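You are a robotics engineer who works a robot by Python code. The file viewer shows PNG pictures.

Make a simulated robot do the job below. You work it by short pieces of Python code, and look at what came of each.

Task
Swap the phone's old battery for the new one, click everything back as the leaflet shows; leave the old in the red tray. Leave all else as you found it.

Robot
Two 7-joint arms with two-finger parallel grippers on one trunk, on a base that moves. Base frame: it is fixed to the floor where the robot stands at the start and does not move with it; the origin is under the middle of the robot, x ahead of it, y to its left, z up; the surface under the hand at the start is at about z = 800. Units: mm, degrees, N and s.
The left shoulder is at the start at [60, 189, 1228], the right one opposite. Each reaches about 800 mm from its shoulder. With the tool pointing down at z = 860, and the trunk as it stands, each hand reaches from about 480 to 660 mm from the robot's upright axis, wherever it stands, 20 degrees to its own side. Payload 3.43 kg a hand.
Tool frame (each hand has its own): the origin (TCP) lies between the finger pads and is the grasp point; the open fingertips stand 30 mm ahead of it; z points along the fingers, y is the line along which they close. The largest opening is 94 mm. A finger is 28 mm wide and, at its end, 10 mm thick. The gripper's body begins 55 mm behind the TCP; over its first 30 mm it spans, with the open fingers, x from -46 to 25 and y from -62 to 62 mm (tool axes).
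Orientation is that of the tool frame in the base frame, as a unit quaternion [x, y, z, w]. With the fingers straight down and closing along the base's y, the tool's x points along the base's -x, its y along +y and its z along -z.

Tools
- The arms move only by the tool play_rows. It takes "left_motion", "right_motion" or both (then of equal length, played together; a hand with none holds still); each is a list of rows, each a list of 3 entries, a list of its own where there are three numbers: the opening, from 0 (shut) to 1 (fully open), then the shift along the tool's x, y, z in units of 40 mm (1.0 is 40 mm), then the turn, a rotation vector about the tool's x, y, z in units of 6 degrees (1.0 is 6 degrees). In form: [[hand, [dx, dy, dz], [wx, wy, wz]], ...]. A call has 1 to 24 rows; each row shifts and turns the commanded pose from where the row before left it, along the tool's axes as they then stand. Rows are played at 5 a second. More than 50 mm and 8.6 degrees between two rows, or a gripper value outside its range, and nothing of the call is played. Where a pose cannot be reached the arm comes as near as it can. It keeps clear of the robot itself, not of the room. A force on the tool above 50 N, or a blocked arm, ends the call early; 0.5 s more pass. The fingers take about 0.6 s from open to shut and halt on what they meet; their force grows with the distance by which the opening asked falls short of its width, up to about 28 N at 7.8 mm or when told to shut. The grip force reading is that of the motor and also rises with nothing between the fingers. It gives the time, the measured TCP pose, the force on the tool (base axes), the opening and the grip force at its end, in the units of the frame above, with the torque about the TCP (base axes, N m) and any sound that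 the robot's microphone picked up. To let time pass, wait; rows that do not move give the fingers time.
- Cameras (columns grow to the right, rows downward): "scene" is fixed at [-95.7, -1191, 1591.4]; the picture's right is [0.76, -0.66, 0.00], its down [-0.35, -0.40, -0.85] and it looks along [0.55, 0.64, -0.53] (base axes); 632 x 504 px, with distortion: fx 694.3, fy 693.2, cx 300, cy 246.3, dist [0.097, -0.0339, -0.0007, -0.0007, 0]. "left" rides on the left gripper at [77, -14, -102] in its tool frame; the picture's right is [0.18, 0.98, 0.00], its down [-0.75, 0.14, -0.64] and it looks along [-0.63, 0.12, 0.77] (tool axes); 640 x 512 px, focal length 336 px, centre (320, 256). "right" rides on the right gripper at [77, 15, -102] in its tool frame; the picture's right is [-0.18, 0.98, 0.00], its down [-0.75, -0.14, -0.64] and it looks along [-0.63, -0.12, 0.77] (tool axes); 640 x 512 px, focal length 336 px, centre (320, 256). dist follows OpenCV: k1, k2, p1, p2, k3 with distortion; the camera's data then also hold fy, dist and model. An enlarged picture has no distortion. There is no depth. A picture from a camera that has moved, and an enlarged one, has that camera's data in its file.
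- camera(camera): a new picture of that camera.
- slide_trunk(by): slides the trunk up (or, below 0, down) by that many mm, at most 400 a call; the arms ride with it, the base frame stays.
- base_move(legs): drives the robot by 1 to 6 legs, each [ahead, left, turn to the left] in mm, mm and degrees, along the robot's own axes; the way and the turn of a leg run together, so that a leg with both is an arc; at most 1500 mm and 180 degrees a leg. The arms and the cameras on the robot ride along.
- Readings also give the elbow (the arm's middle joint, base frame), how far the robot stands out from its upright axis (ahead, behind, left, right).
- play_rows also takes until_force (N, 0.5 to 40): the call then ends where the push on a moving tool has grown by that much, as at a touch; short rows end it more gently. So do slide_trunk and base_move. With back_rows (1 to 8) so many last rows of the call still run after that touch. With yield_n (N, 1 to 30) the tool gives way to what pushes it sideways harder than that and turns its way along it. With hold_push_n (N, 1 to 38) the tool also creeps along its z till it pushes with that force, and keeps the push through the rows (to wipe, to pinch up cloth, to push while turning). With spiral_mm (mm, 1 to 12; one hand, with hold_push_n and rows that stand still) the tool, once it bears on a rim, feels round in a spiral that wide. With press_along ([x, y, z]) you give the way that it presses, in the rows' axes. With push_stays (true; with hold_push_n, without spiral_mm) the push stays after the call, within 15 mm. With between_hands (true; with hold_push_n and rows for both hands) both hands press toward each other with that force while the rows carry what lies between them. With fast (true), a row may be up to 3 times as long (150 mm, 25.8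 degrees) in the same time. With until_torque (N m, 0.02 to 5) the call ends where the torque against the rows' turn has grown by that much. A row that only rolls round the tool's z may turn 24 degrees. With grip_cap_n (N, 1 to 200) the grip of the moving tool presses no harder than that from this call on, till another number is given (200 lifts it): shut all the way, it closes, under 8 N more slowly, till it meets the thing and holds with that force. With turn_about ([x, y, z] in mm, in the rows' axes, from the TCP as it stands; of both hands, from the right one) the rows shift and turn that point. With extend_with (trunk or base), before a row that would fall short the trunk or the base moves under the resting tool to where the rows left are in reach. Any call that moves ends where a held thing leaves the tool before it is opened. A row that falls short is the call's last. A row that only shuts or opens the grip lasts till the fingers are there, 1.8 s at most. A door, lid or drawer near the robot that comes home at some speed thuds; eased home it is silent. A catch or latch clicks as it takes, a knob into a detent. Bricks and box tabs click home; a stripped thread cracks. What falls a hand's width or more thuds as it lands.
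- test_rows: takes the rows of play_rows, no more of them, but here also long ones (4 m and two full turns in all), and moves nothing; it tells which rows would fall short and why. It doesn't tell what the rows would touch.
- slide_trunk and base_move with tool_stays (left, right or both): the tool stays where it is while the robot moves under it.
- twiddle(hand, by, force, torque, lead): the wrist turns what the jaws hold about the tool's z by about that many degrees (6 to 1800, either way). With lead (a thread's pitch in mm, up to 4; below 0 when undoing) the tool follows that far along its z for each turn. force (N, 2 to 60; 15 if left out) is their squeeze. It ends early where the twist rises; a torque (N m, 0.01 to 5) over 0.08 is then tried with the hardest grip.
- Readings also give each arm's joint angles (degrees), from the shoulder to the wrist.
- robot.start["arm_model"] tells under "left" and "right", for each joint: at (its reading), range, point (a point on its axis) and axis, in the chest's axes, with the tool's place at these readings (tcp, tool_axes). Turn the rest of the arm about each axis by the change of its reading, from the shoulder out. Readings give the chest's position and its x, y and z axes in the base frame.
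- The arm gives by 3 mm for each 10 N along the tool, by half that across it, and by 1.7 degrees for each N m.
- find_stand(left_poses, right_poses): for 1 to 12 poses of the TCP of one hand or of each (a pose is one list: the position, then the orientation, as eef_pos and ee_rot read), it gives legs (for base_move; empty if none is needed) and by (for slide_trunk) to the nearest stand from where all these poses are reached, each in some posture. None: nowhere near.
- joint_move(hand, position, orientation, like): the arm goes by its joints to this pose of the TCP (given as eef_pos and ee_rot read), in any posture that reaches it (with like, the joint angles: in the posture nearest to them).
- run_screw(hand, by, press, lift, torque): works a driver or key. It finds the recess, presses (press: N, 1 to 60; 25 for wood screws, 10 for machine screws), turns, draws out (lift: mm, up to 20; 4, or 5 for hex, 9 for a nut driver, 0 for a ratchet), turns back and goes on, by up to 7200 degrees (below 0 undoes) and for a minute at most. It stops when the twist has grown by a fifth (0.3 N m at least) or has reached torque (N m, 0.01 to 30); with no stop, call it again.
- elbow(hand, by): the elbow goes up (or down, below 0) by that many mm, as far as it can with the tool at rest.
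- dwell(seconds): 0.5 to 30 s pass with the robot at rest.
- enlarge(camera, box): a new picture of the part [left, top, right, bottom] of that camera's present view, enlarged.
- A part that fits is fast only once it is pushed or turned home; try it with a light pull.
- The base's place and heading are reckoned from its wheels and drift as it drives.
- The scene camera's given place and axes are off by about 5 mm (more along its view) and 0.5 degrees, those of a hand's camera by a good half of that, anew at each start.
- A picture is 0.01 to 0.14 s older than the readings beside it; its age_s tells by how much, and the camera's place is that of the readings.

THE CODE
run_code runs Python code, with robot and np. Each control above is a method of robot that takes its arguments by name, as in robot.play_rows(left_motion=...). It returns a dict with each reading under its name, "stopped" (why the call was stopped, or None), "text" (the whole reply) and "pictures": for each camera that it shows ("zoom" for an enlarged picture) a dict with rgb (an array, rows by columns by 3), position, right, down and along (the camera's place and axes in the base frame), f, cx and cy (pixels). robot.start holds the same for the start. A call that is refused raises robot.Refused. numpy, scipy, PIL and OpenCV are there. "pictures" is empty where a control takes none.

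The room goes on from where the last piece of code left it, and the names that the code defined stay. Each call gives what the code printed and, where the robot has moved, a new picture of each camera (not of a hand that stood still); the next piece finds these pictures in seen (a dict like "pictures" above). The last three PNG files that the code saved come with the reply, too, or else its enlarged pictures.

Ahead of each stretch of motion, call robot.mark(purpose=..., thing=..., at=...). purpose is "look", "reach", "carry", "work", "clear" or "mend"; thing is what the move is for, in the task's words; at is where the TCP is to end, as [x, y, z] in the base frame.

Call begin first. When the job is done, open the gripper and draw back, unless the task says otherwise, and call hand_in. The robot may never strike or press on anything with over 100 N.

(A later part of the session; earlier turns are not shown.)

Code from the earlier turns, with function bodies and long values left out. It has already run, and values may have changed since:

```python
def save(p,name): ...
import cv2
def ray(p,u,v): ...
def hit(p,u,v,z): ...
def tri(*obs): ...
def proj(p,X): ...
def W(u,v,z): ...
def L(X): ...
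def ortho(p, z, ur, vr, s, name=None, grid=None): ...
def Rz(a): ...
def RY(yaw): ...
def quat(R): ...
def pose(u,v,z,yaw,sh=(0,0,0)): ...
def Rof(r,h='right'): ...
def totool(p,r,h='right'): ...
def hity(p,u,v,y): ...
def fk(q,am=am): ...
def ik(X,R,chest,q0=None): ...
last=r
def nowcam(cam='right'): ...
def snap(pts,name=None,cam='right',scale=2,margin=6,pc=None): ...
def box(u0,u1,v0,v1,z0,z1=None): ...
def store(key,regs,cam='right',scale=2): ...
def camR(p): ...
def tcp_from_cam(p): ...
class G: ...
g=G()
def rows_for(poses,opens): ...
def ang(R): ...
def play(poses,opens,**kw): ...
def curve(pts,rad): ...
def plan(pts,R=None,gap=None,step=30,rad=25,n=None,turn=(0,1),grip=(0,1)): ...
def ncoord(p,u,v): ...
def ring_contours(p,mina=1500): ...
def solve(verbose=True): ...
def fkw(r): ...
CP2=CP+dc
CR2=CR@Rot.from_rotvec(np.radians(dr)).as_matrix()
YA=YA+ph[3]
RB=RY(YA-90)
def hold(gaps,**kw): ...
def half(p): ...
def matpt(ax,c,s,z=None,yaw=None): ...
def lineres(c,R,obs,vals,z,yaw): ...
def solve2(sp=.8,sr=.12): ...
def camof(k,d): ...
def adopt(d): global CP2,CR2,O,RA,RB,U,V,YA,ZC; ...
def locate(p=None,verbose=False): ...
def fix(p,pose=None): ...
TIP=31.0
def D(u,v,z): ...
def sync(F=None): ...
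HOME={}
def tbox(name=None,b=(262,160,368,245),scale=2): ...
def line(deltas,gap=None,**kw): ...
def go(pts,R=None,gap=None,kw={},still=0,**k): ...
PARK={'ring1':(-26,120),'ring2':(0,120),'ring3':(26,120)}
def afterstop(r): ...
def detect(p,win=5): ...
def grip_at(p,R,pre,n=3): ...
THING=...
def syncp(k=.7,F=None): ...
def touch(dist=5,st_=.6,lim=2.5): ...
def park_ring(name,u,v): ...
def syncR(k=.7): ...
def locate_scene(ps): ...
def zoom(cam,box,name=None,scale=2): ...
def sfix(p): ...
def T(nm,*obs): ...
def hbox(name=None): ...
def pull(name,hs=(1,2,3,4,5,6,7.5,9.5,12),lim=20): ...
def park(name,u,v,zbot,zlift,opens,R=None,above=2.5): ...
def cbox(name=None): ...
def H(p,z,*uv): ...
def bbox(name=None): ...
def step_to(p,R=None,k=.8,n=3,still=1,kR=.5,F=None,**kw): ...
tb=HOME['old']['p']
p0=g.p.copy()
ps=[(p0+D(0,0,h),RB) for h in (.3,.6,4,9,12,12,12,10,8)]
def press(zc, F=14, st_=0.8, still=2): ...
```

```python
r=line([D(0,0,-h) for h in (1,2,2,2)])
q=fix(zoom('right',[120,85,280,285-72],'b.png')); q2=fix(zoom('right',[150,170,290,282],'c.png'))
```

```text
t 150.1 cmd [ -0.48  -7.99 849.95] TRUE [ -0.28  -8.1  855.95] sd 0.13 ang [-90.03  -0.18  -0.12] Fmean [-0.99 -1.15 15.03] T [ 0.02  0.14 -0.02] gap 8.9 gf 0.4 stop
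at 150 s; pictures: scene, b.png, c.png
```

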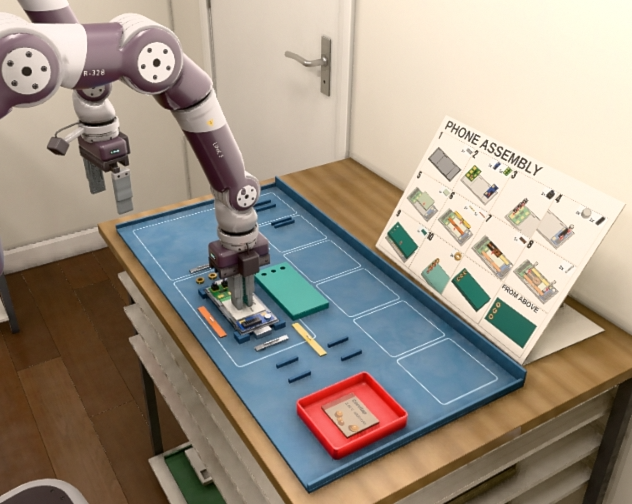

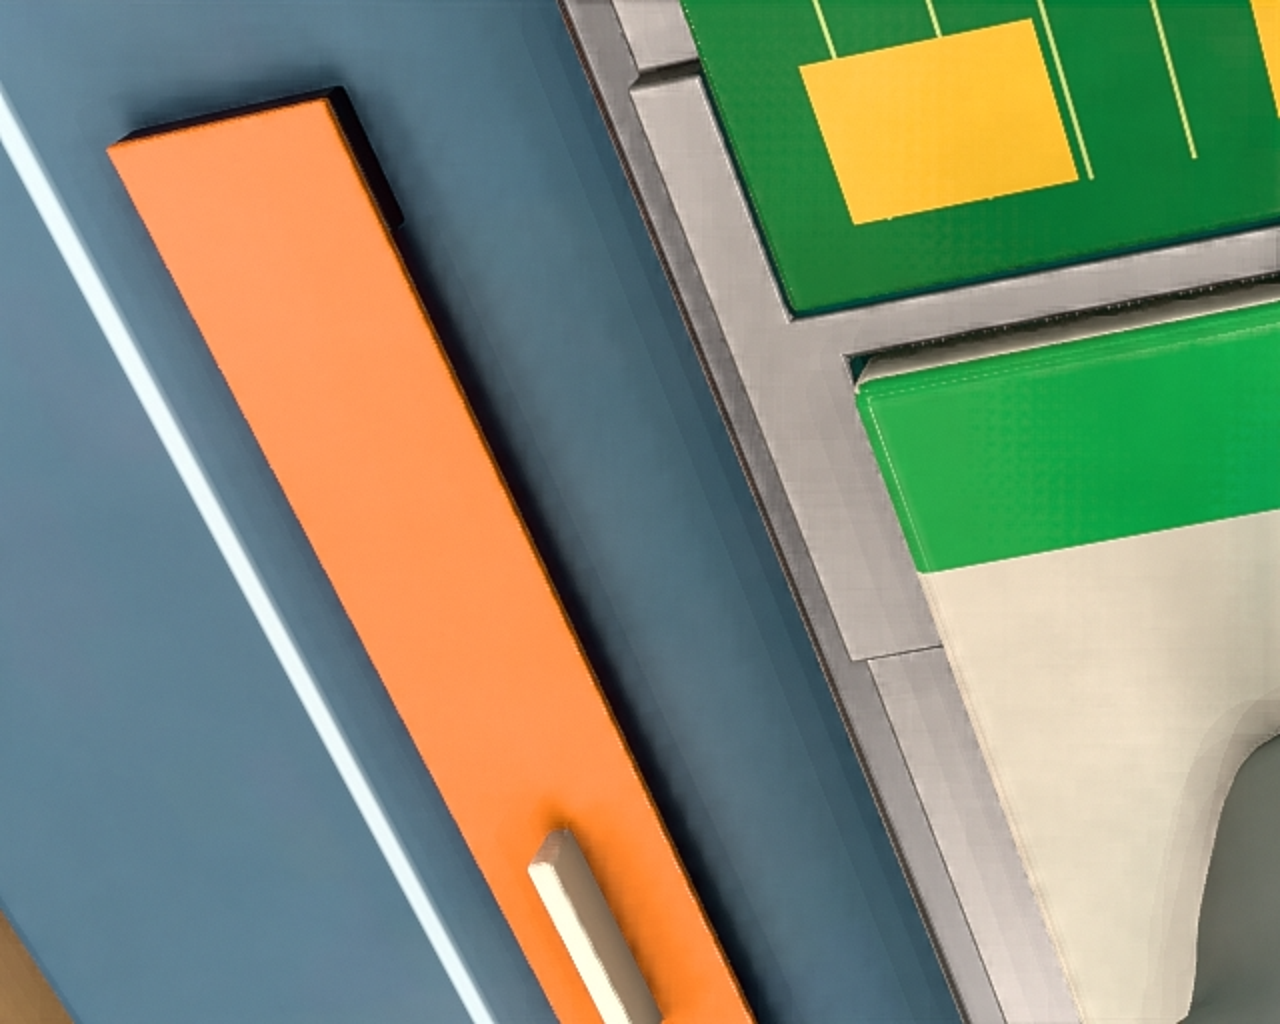

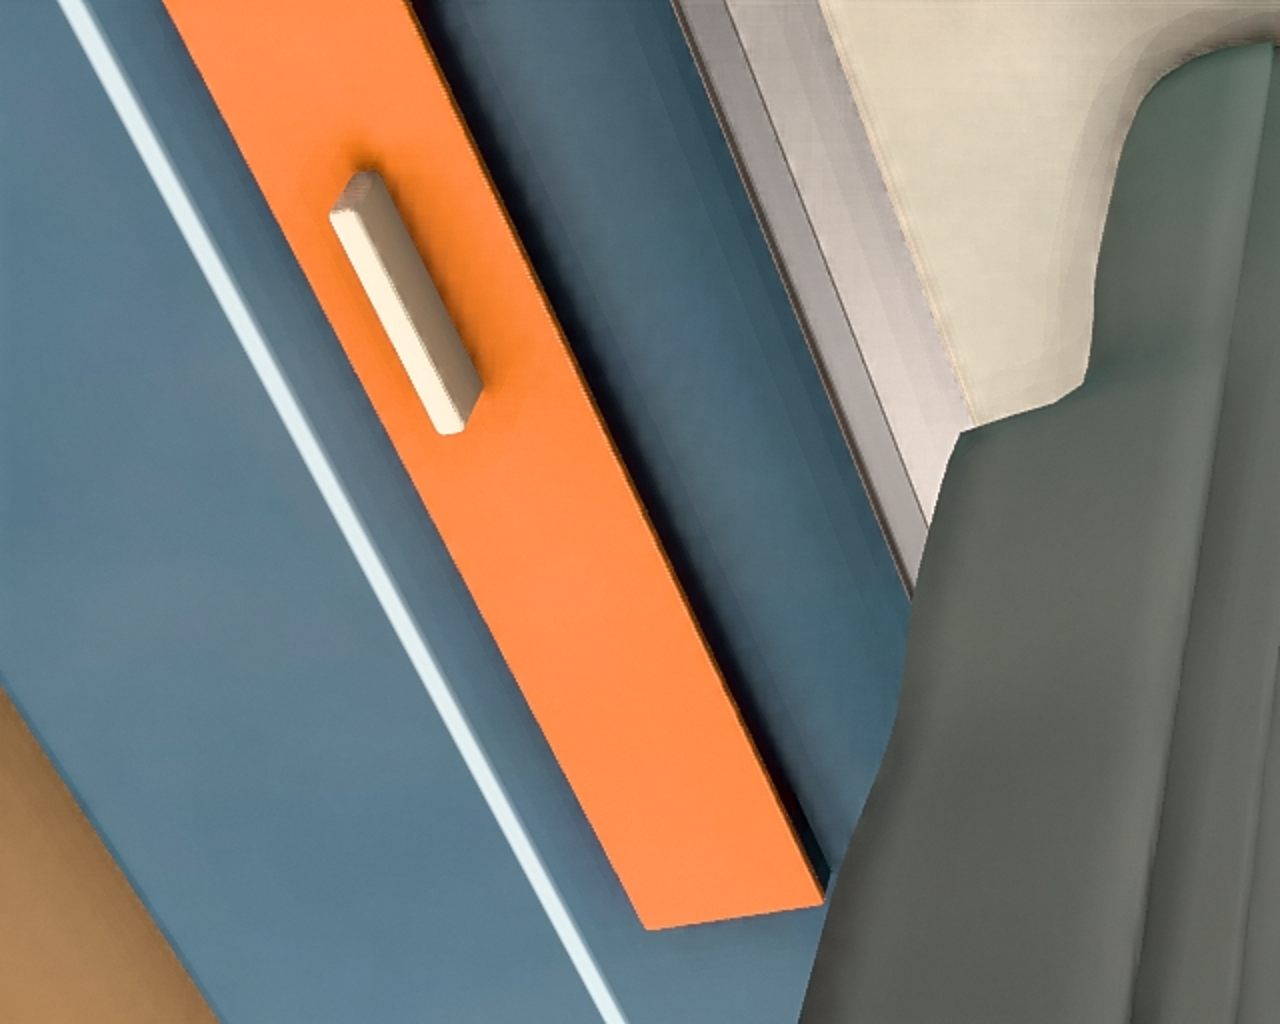

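```python
c1=np.array(H(q,810.3,(107,149),(329,99)));c2=np.array(H(q2,810.3,(647,931),(824,903)));print(c1,c2,(c1.mean(0)+c2.mean(0))/2,H(q2,814.8,(342,212),(452,433)))
cen=(c1.mean(0)+c2.mean(0))/2; print('yaw',np.degrees(np.arctan2(-(c1.mean(0)-c2.mean(0))[0],(c1.mean(0)-c2.mean(0))[1])))
syncp(1,[0,0,18.])
robot.mark(purpose='reach',thing='orange cable',at=list(W(cen[0],cen[1],841.7)))
r=go([W(0,-8,866),W(cen[0],cen[1],866),W(cen[0],cen[1],848)],RB,step=16,rad=12)
z=hbox('a.png'); z2=cbox('b.png')
```

```text
[[-66.46  40.59]
 [-54.23  40.73]] [[-65.87 -54.25]
 [-53.94 -54.03]] [-60.12  -6.74] [[-60.21, 0.14], [-60.19, -13.65]]
yaw 0.2659278687906653
t 152.0 cmd [-60.13  -6.74 848.  ] TRUE [-59.72  -7.69 849.32] sd 0.47 ang [-90.03  -0.08  -0.13] F [ 0.03  0.41 -0.4 ] T [0.03 0.02 0.  ] gap 8.8 gf 0.0 stop
at 152 s; pictures: scene, right, a.png, b.png
```

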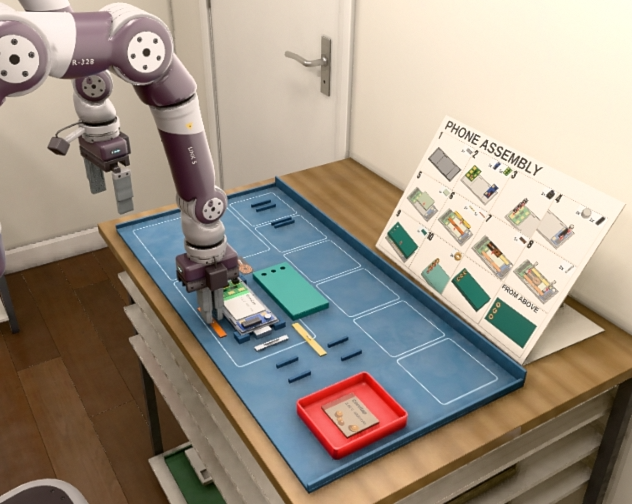

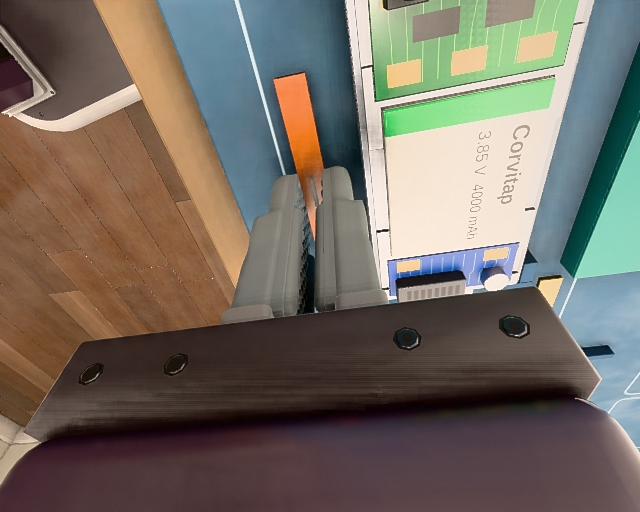

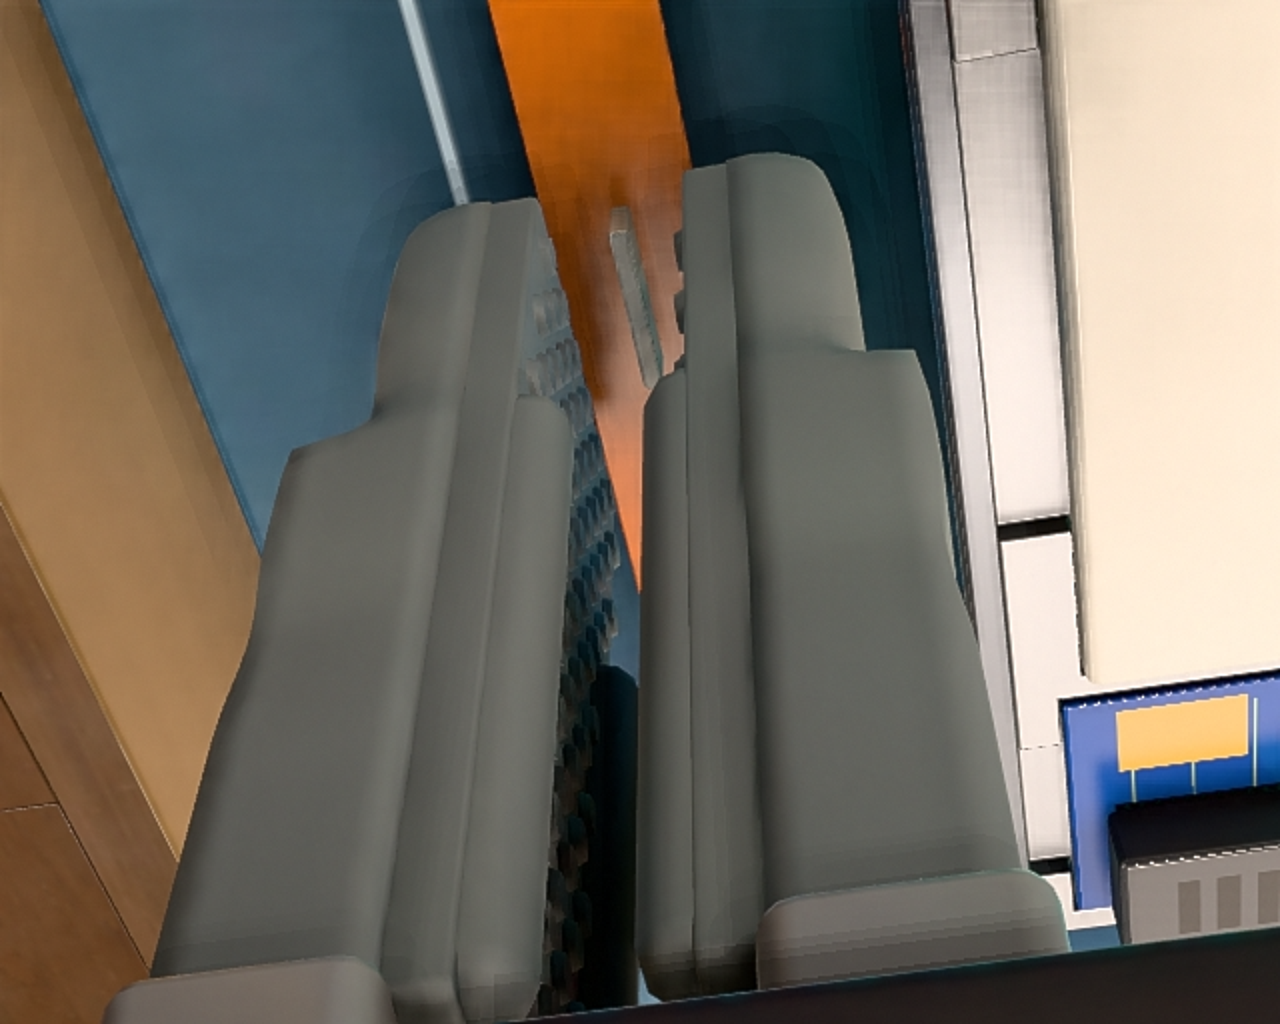

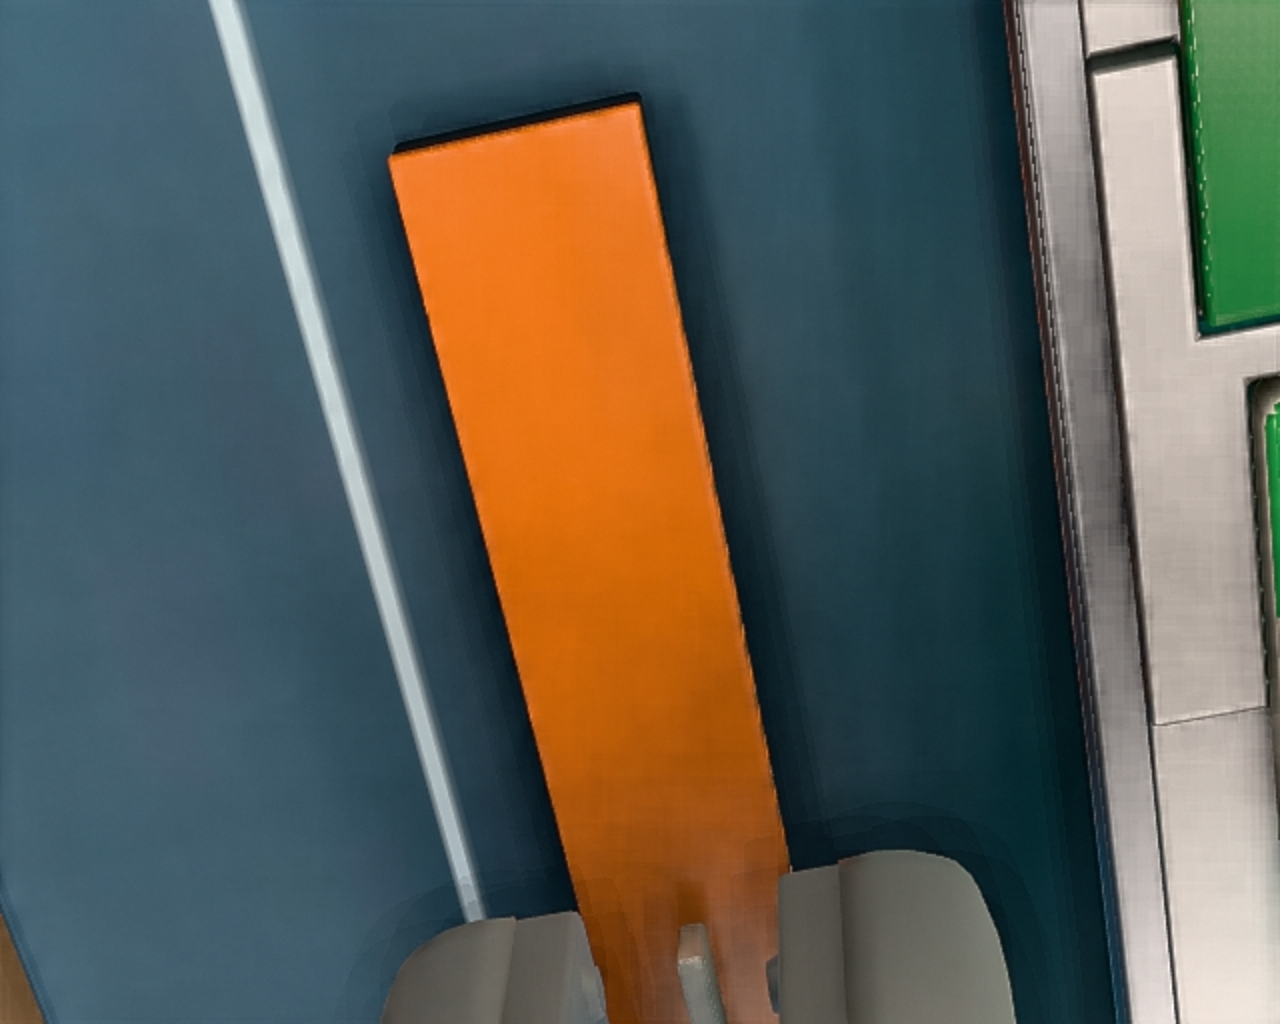

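```python
def toolpic(p):
    q=dict(p);q.update(position=CP2,right=CR2[:,0],down=CR2[:,1],along=CR2[:,2],fixed=True);return q
def inhand(p,zt,*uv):
    q=toolpic(p);return np.array([hit(q,u,v,zt)[:2] for u,v in uv])
def cable_pose(p,zt):
    im=p['rgb'].astype(int);m=((im[...,0]-im[...,2]>110)&(im[...,0]>150)).astype(np.uint8)
    n,lab=cv2.connectedComponents(m);m=lab==lab[560,610]
    ys=np.arange(330,800,10);le=np.array([(np.where(m[y])[0].min()-.5,y) for y in ys]);ri=np.array([(np.where(m[y])[0].max()+.5,y) for y in ys])
    a=inhand(p,zt,*le);b=inhand(p,zt,*ri);fa=np.polyfit(a[:,0],a[:,1],1);fb=np.polyfit(b[:,0],b[:,1],1)
    xs=np.arange(450,620,8);tp=inhand(p,zt,*[(x,np.where(m[:,x])[0].min()-.5) for x in xs])
    return dict(xend=round(float(np.median(tp[:,0])),2),y0=round((fa[1]+fb[1])/2,2),yaw=round(float(np.degrees((fa[0]+fb[0])/2)),2),w=round(np.polyval(fb-fa,30),2))
print('ref orange held',cable_pose(PARK['cabN']['relc'],31.05),'now',cable_pose(z2,849.3-810.3))
print('ref corners',inhand(HOME['cabN']['freec'],31.05,(393,212),(657,158)),inhand(HOME['cabN']['homec'],31.05,(393,212),(657,158)))
syncp(.5)
RC=Rz(.25)@RB
ps,os_=plan([W(cen[0],cen[1],841.6)],RC,None,n=4)
r=play(ps+[ps[-1]]*1,os_+os_[-1:]*1); print(cable_pose(cbox(),g.cp[2]-810.3))
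syncp(.5,g.F*(g.F[2]>1.5))
r=grip_at(W(cen[0],cen[1],841.5),g.R,4,n=1)
z2=cbox('b.png'); print(cable_pose(z2,31.2))
```

```text
ref orange held {'xend': 47.59, 'y0': np.float64(0.11), 'yaw': 0.04, 'w': np.float64(11.93)} now {'xend': 48.21, 'y0': np.float64(-0.67), 'yaw': -0.26, 'w': np.float64(11.92)}
ref corners [[47.48 -5.95]
 [47.47  6.04]] [[47.48 -5.95]
 [47.47  6.04]]
t 153.1 cmd [-60.13  -6.74 841.6 ] TRUE [-60.36  -5.45 841.19] sd 0.81 ang [-89.52   0.04  -0.07] F [-0.33  0.14  1.3 ] T [ 0.01  0.03 -0.01] gap 8.8 gf 0.1 stop  
{'xend': 47.2, 'y0': np.float64(0.12), 'yaw': 0.14, 'w': np.float64(11.94)}
t 154.6 cmd [-60.13  -6.74 841.5 ] TRUE [-59.84  -6.45 841.78] sd 0.81 ang [-89.47   0.11  -0.  ] Fmean [-0.1  -0.42  2.17] T [ 0.02 -0.02  0.02] gap 0.4 gf 28.4 stop  
{'xend': 47.73, 'y0': np.float64(0.05), 'yaw': -0.04, 'w': np.float64(11.92)}
at 155 s; pictures: scene, right, b.png
```

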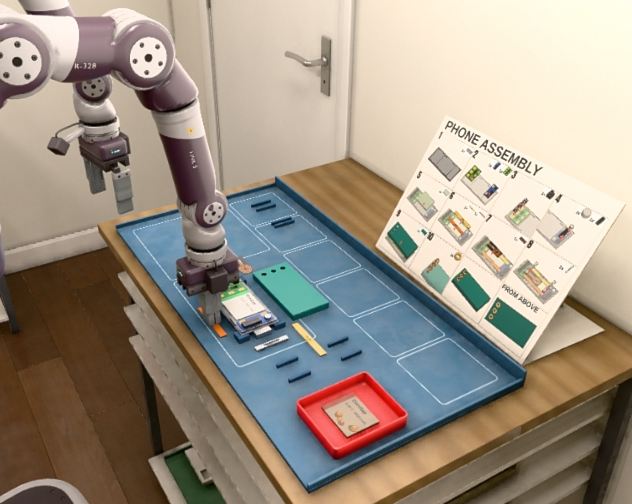

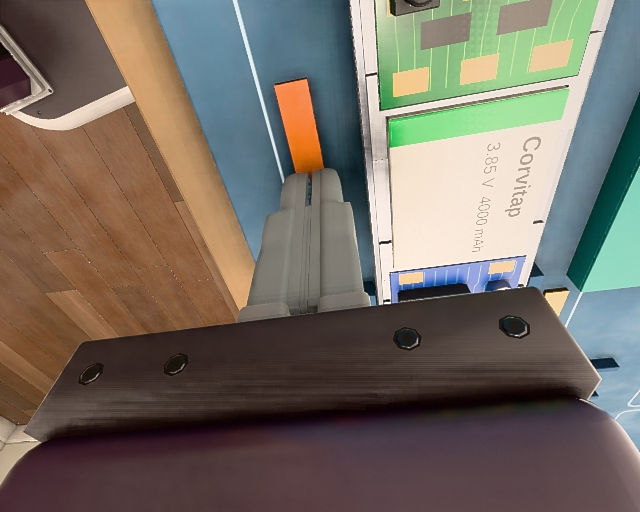

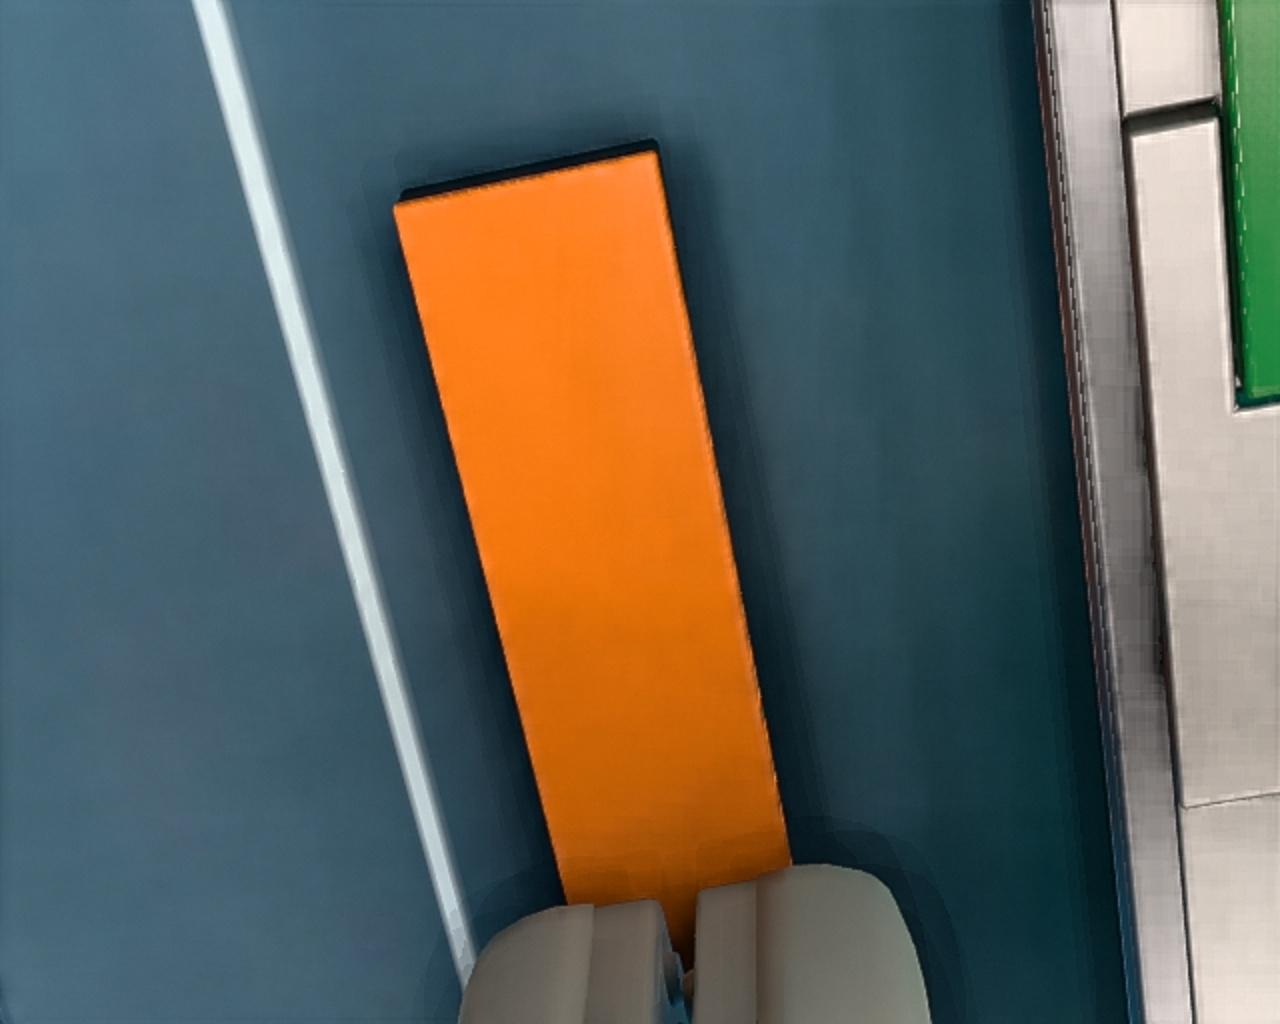

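```python
tg=W(-21.03,-7.42,857.1)
robot.mark(purpose='carry',thing='orange cable',at=list(tg))
syncp(.3,[0,0,2]); syncR(.4); p=L(g.p)
r=go([W(p[0],p[1],869),tg+D(0,0,12),tg+D(0,0,4.5)],RB,step=16,rad=12,still=1)
r=step_to(tg+D(0,0,1.6),RB,k=.6)
z2=cbox('b.png')
```

```text
t 156.4 cmd [-21.03  -7.42 861.6 ] TRUE [-22.43  -7.82 861.67] sd 0.21 ang [-89.97   0.09   0.01] F [-1.31 -0.03 -0.3 ] T [0.01 0.01 0.04] gap 0.4 gf 28.7 stop  
t 157.3 cmd [-21.03  -7.42 858.7 ] TRUE [-21.24  -7.57 859.15] sd 0.23 ang [-89.98   0.02   0.01] F [-0.41 -0.58 -0.4 ] T [0.02 0.01 0.02] gap 0.4 gf 27.6 stop  
     err [-0.21 -0.15  0.45]
at 157 s; pictures: scene, right, b.png
```

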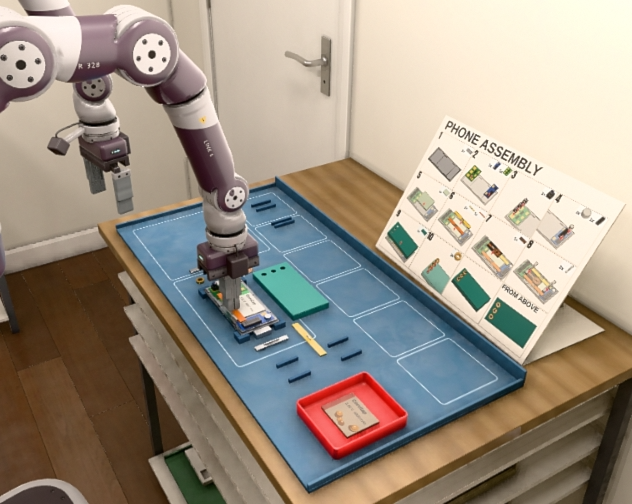

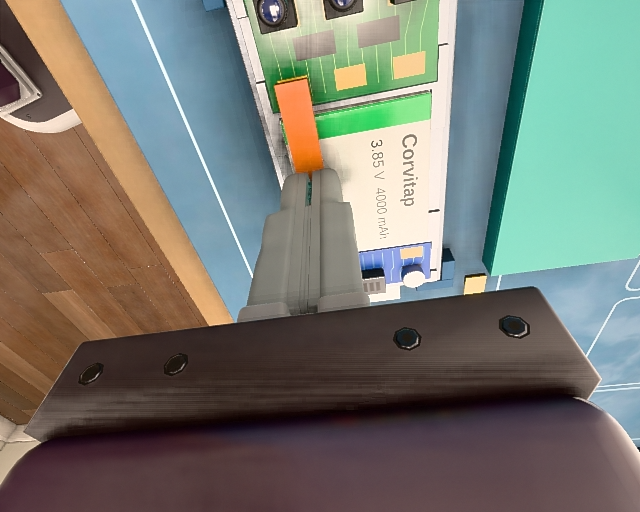

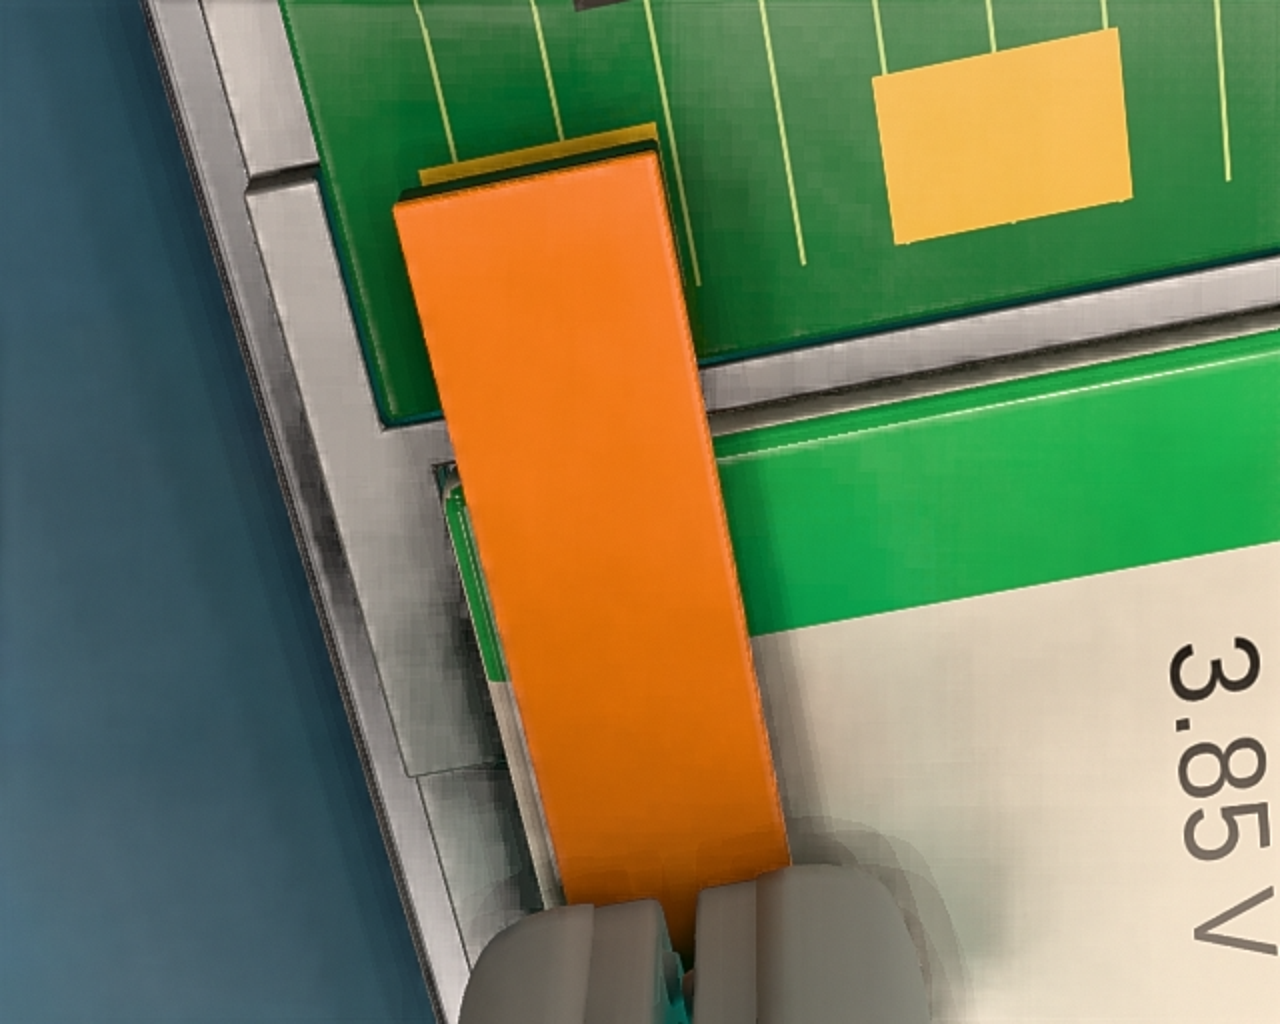

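```python
def seat(tg,name,F=12,tol=.8,k=.7):
    robot.mark(purpose='work',thing=THING[name],at=list(tg))
    syncp(k); h0=g.p[2]-tg[2]
    r=play([(tg+D(0,0,h),g.R) for h in (h0*.6,h0*.2,-.4,-1.,-1.,-1.)],[g.open]*6); e=L(g.cp)-L(tg); print('     err',e)
    return r,e
r,e=seat(tg,'cabN')
z2=cbox('b.png')
if 'heard' not in r and np.hypot(*e[:2])<.8:
    r=line([D(0,0,-h) for h in (1,2,3,3,3)]); print('     err',L(g.cp)-L(tg)); z2=cbox('c.png')
```

```text
t 158.6 cmd [-21.03  -7.42 856.1 ] TRUE [-20.85  -7.56 857.65] sd 0.24 ang [-90.01   0.07   0.12] Fmean [-2.32  3.05  5.31] T [ 0.09  0.07 -0.01] gap 0.4 gf 28.4 stop  {'heard': 'snap'}
     err [ 0.18 -0.14  0.55]
at 159 s; pictures: scene, b.png
```

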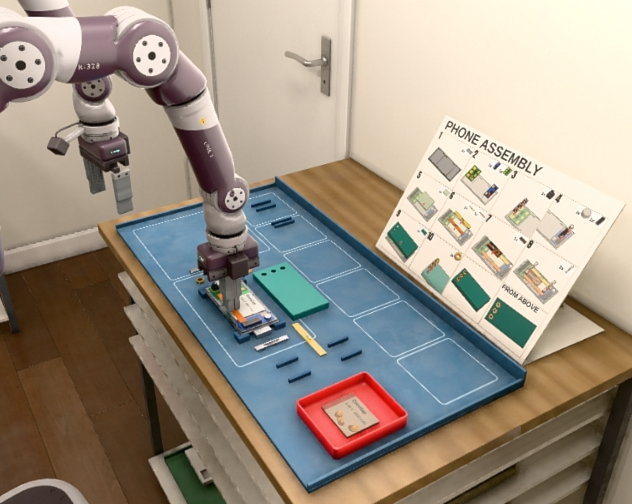

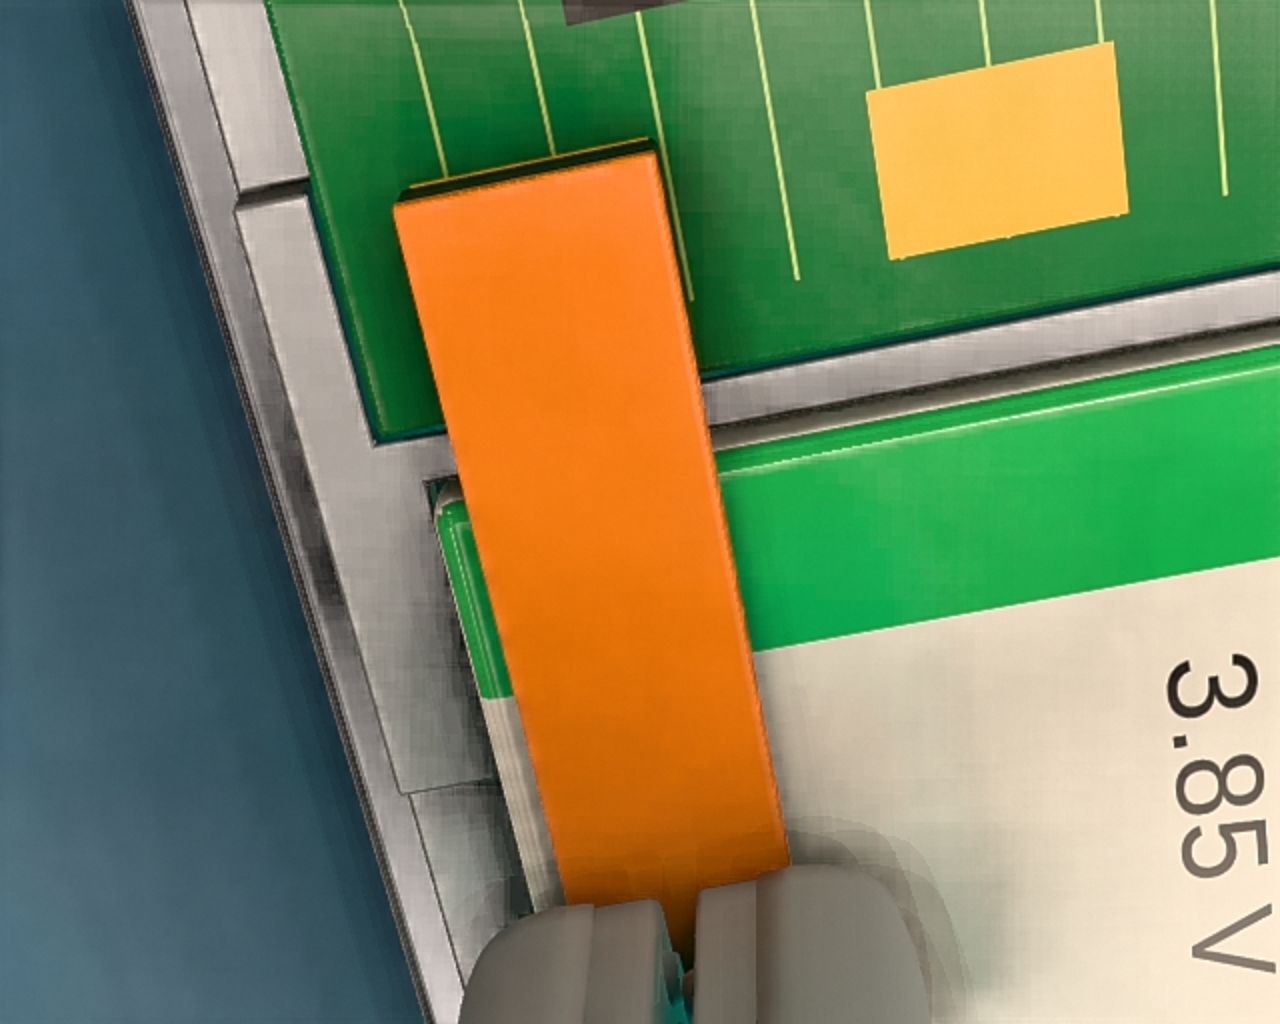

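```python
def tug(extra=.5):
    c=D(.15*g.F[0],.15*g.F[1],.33*g.F[2]); z0=g.cp[2]
    r=line([c*.6,c+D(0,0,extra*.5),c+D(0,0,extra),c+D(0,0,extra),c+D(0,0,extra)]); print('     rose',round(g.cp[2]-z0,2)); return r
r=tug(.5)
s=zoom('scene',[205,270,285,334],'c.png')
```

```text
t 159.7 cmd [-21.38  -6.96 858.35] TRUE [-20.92  -7.42 857.64] sd 0.24 ang [-89.96   0.04  -0.  ] Fmean [-0.6  -0.18  0.27] T [-0.01  0.03 -0.02] gap 0.4 gf 28.6 stop  
     rose -0.0
at 160 s; pictures: scene, c.png
```

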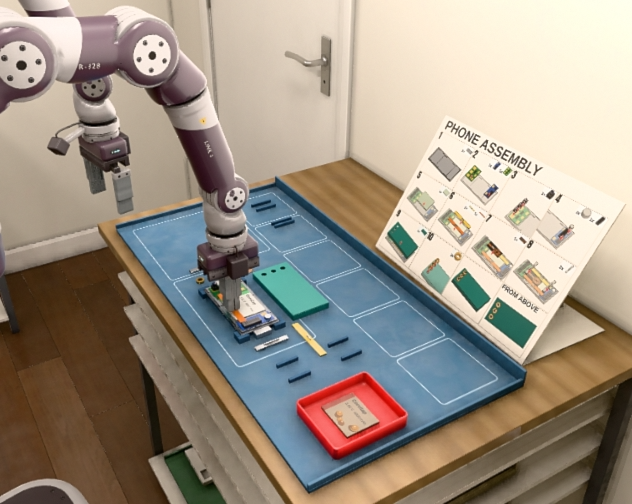

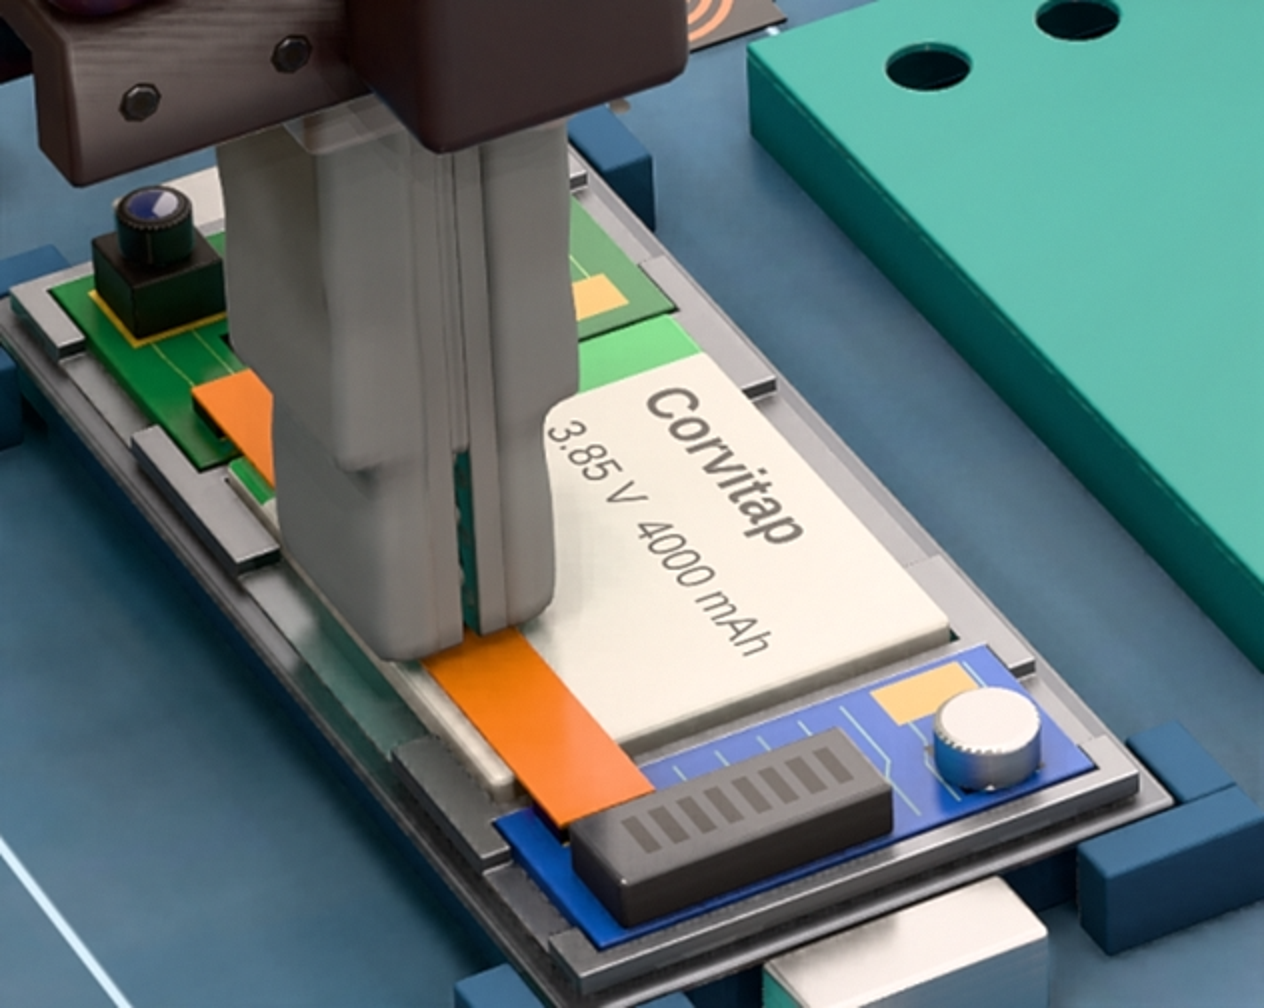

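```python
z0=g.cp[2]; r=line([D(0,0,h) for h in (.4,.7,.7,.7)]); print('rose',g.cp[2]-z0)
```

```text
t 160.6 cmd [-21.38  -6.96 859.05] TRUE [-20.92  -7.44 857.64] sd 0.23 ang [-89.97   0.04  -0.02] Fmean [-0.97 -0.7   0.02] T [-0.02 -0.    0.02] gap 0.4 gf 28.2 stop  
rose -0.0001942064013746858
at 161 s; pictures: scene
```

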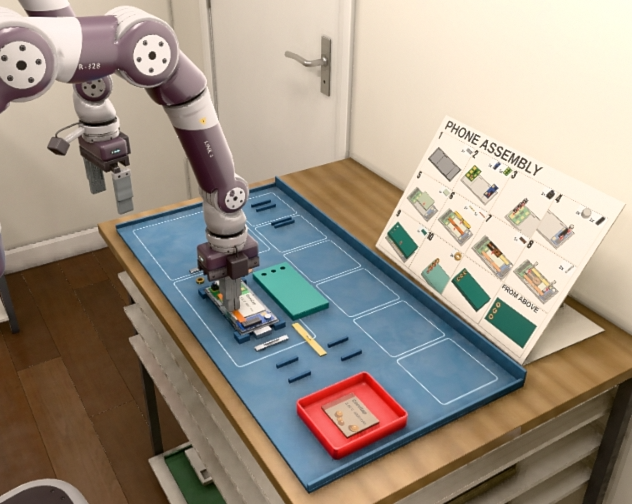

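```python
z0=g.cp[2]; r=line([D(0,0,h) for h in (.5,1,1,1)]); print('rose',g.cp[2]-z0)
```

```text
t 161.5 cmd [-21.38  -6.96 860.05] TRUE [-20.91  -7.44 857.66] sd 0.24 ang [-89.96   0.05   0.  ] Fmean [-0.4  -0.38 -3.14] T [-0.    0.02 -0.03] gap 0.4 gf 28.3 stop  
rose 0.020891930387051616
at 162 s; pictures: scene
```

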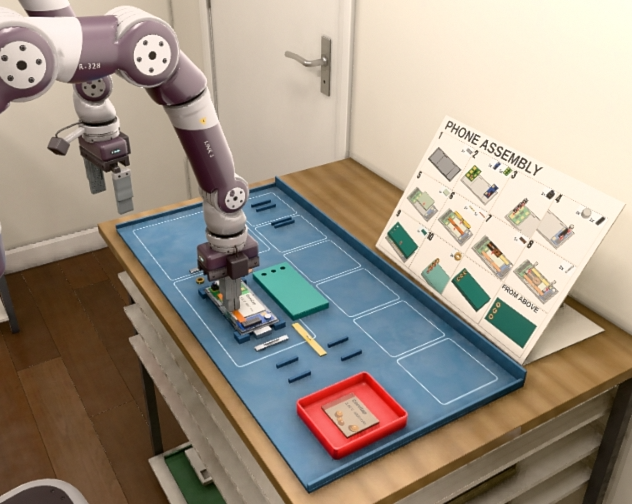

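```python
cp_=cable_pose(PARK['cabF']['relc'],PARK['cabF']['p2'][2]-810.3); print(cp_,L(PARK['cabF']['p2']),ang(PARK['cabF']['R2'])-[YA,0,0])
Xc=L(PARK['cabF']['p2']+PARK['cabF']['R2']@np.array([cp_['xend']-47.55,cp_['y0'],31.5])); print(Xc)
def release(name,gaps):
    robot.mark(purpose='clear',thing=THING[name],at=list(g.cp))
    c=D(.15*g.F[0],.15*g.F[1],.33*g.F[2]+(-.6 if g.F[2]<-1 else .6 if g.F[2]>1 else 0))
    r=play([(g.p+c,g.R)]*len(gaps),[x/94 for x in gaps]); syncp(.7); return r
release('cabN',[4,9])
robot.mark(purpose='reach',thing='yellow cable',at=list(W(Xc[0],Xc[1],841.6)))
p=L(g.p)
r=go([W(p[0],p[1],873),W(Xc[0],Xc[1],873),W(Xc[0],Xc[1],848)],RB,step=26,rad=18)
z2=cbox('b.png'); print(cable_pose(z2,g.cp[2]-810.3))
```

```text
{'xend': 44.79, 'y0': np.float64(-0.03), 'yaw': -0.1, 'w': np.float64(11.95)} [  62.18 -133.4   841.89] [-90.25   0.27  -0.17]
[  62.01 -136.28  810.4 ]
t 162.0 cmd [-21.44  -7.02 858.42] TRUE [-20.53  -7.63 858.42] sd 0.23 ang [-89.94   0.07   0.01] F [-0.05 -0.31  0.7 ] T [ 0.01  0.01 -0.01] gap 9.1 gf 0.0 stop  
t 164.6 cmd [  62.01 -136.28  848.  ] TRUE [  62.1  -136.69  846.39] sd 0.02 ang [-89.99  -0.05  -0.11] F [0.49 0.09 0.3 ] T [ 0.    0.   -0.02] gap 9.1 gf 0.0 stop  
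{'xend': 48.03, 'y0': np.float64(-0.14), 'yaw': 0.19, 'w': np.float64(11.96)}
at 165 s; pictures: scene, right, b.png
```

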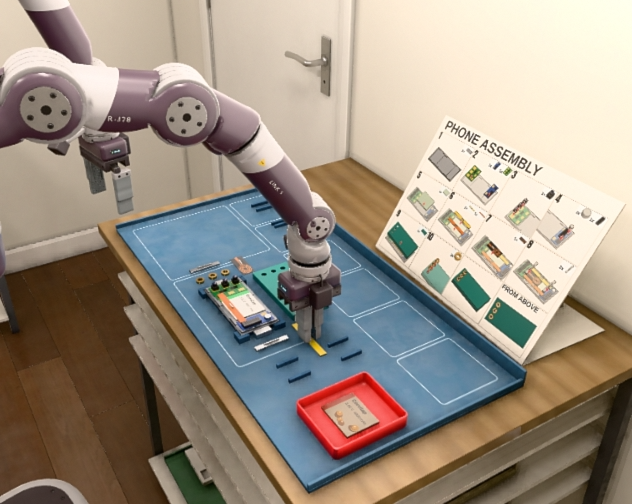

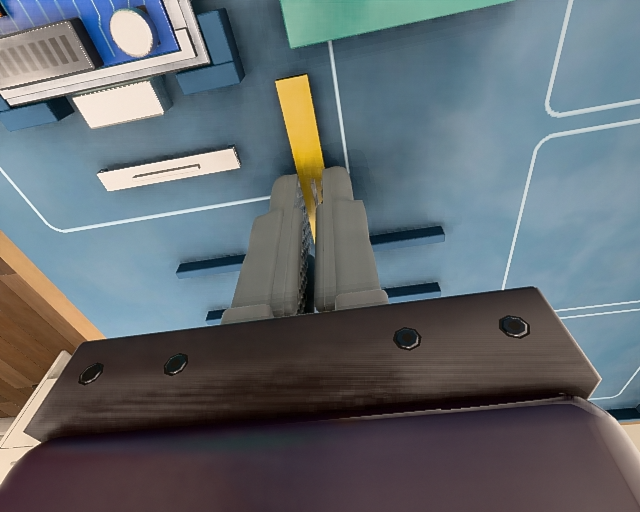

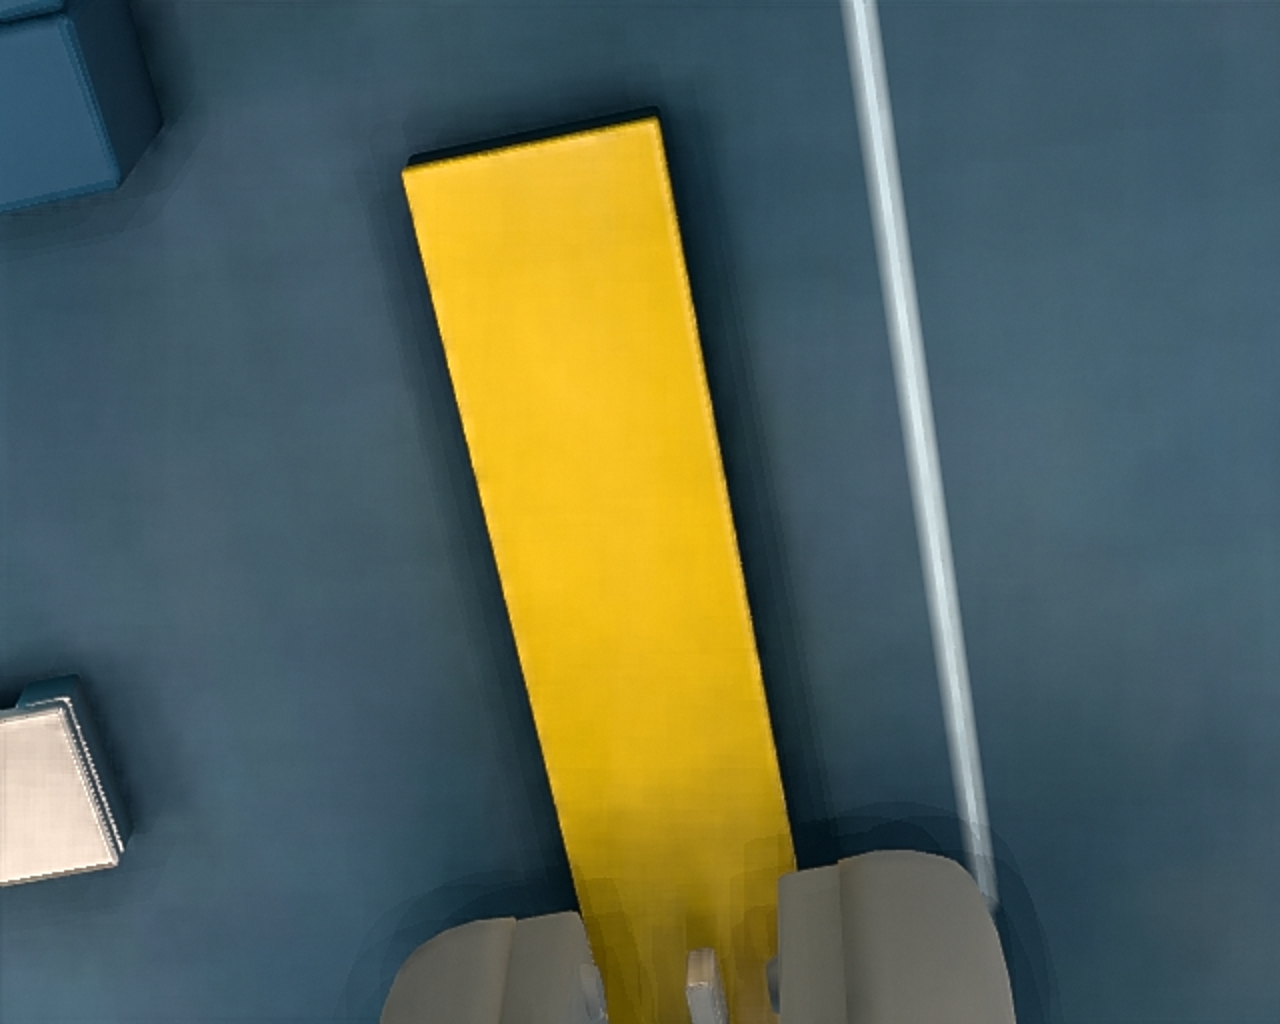

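```python
syncp(.6)
r=grip_at(W(Xc[0],Xc[1],841.5),RB,5,n=3)
zt=g.cp[2]-810.3; z2=cbox('a.png'); cp_=cable_pose(z2,zt); print(zt,cp_)
if .2<last['right_finger_gap']<1.5 and zt<32.8:
    tg=W(21.0-cp_['y0'],40.25-cp_['xend'],826.1+zt)
    robot.mark(purpose='carry',thing='yellow cable',at=list(tg))
    syncp(.3,g.F); p=L(g.p)
    r=go([W(p[0],p[1],876),tg+D(0,0,18),tg+D(0,0,5)],RB,step=24,rad=16,still=1)
    r=step_to(tg+D(0,0,1.8),RB,k=.6)
    z2=cbox('b.png')
```

```text
t 166.5 cmd [  62.01 -136.28  841.5 ] TRUE [  62.46 -136.86  841.34] sd 0.02 ang [-90.01  -0.02  -0.1 ] Fmean [-0.61  0.46  1.6 ] T [-0.03  0.01 -0.03] gap 0.6 gf 27.9 stop  
31.03887128879319 {'xend': 48.25, 'y0': np.float64(0.04), 'yaw': 0.02, 'w': np.float64(11.94)}
t 169.1 cmd [ 20.96  -8.   862.14] TRUE [ 19.25  -9.02 864.08] sd 0.08 ang [-89.98  -0.01  -0.11] F [ 0.25 -0.26  0.  ] T [-0.    0.02  0.01] gap 0.6 gf 27.9 stop  
t 170.0 cmd [ 20.96  -8.   858.94] TRUE [ 20.8   -7.34 859.18] sd 0.1 ang [-89.97  -0.06  -0.07] F [ 1.35 -0.17 -0.2 ] T [-0.01 -0.   -0.01] gap 0.6 gf 28.1 stop  
     err [-0.16  0.66  0.24]
at 170 s; pictures: scene, right, a.png, b.png
```

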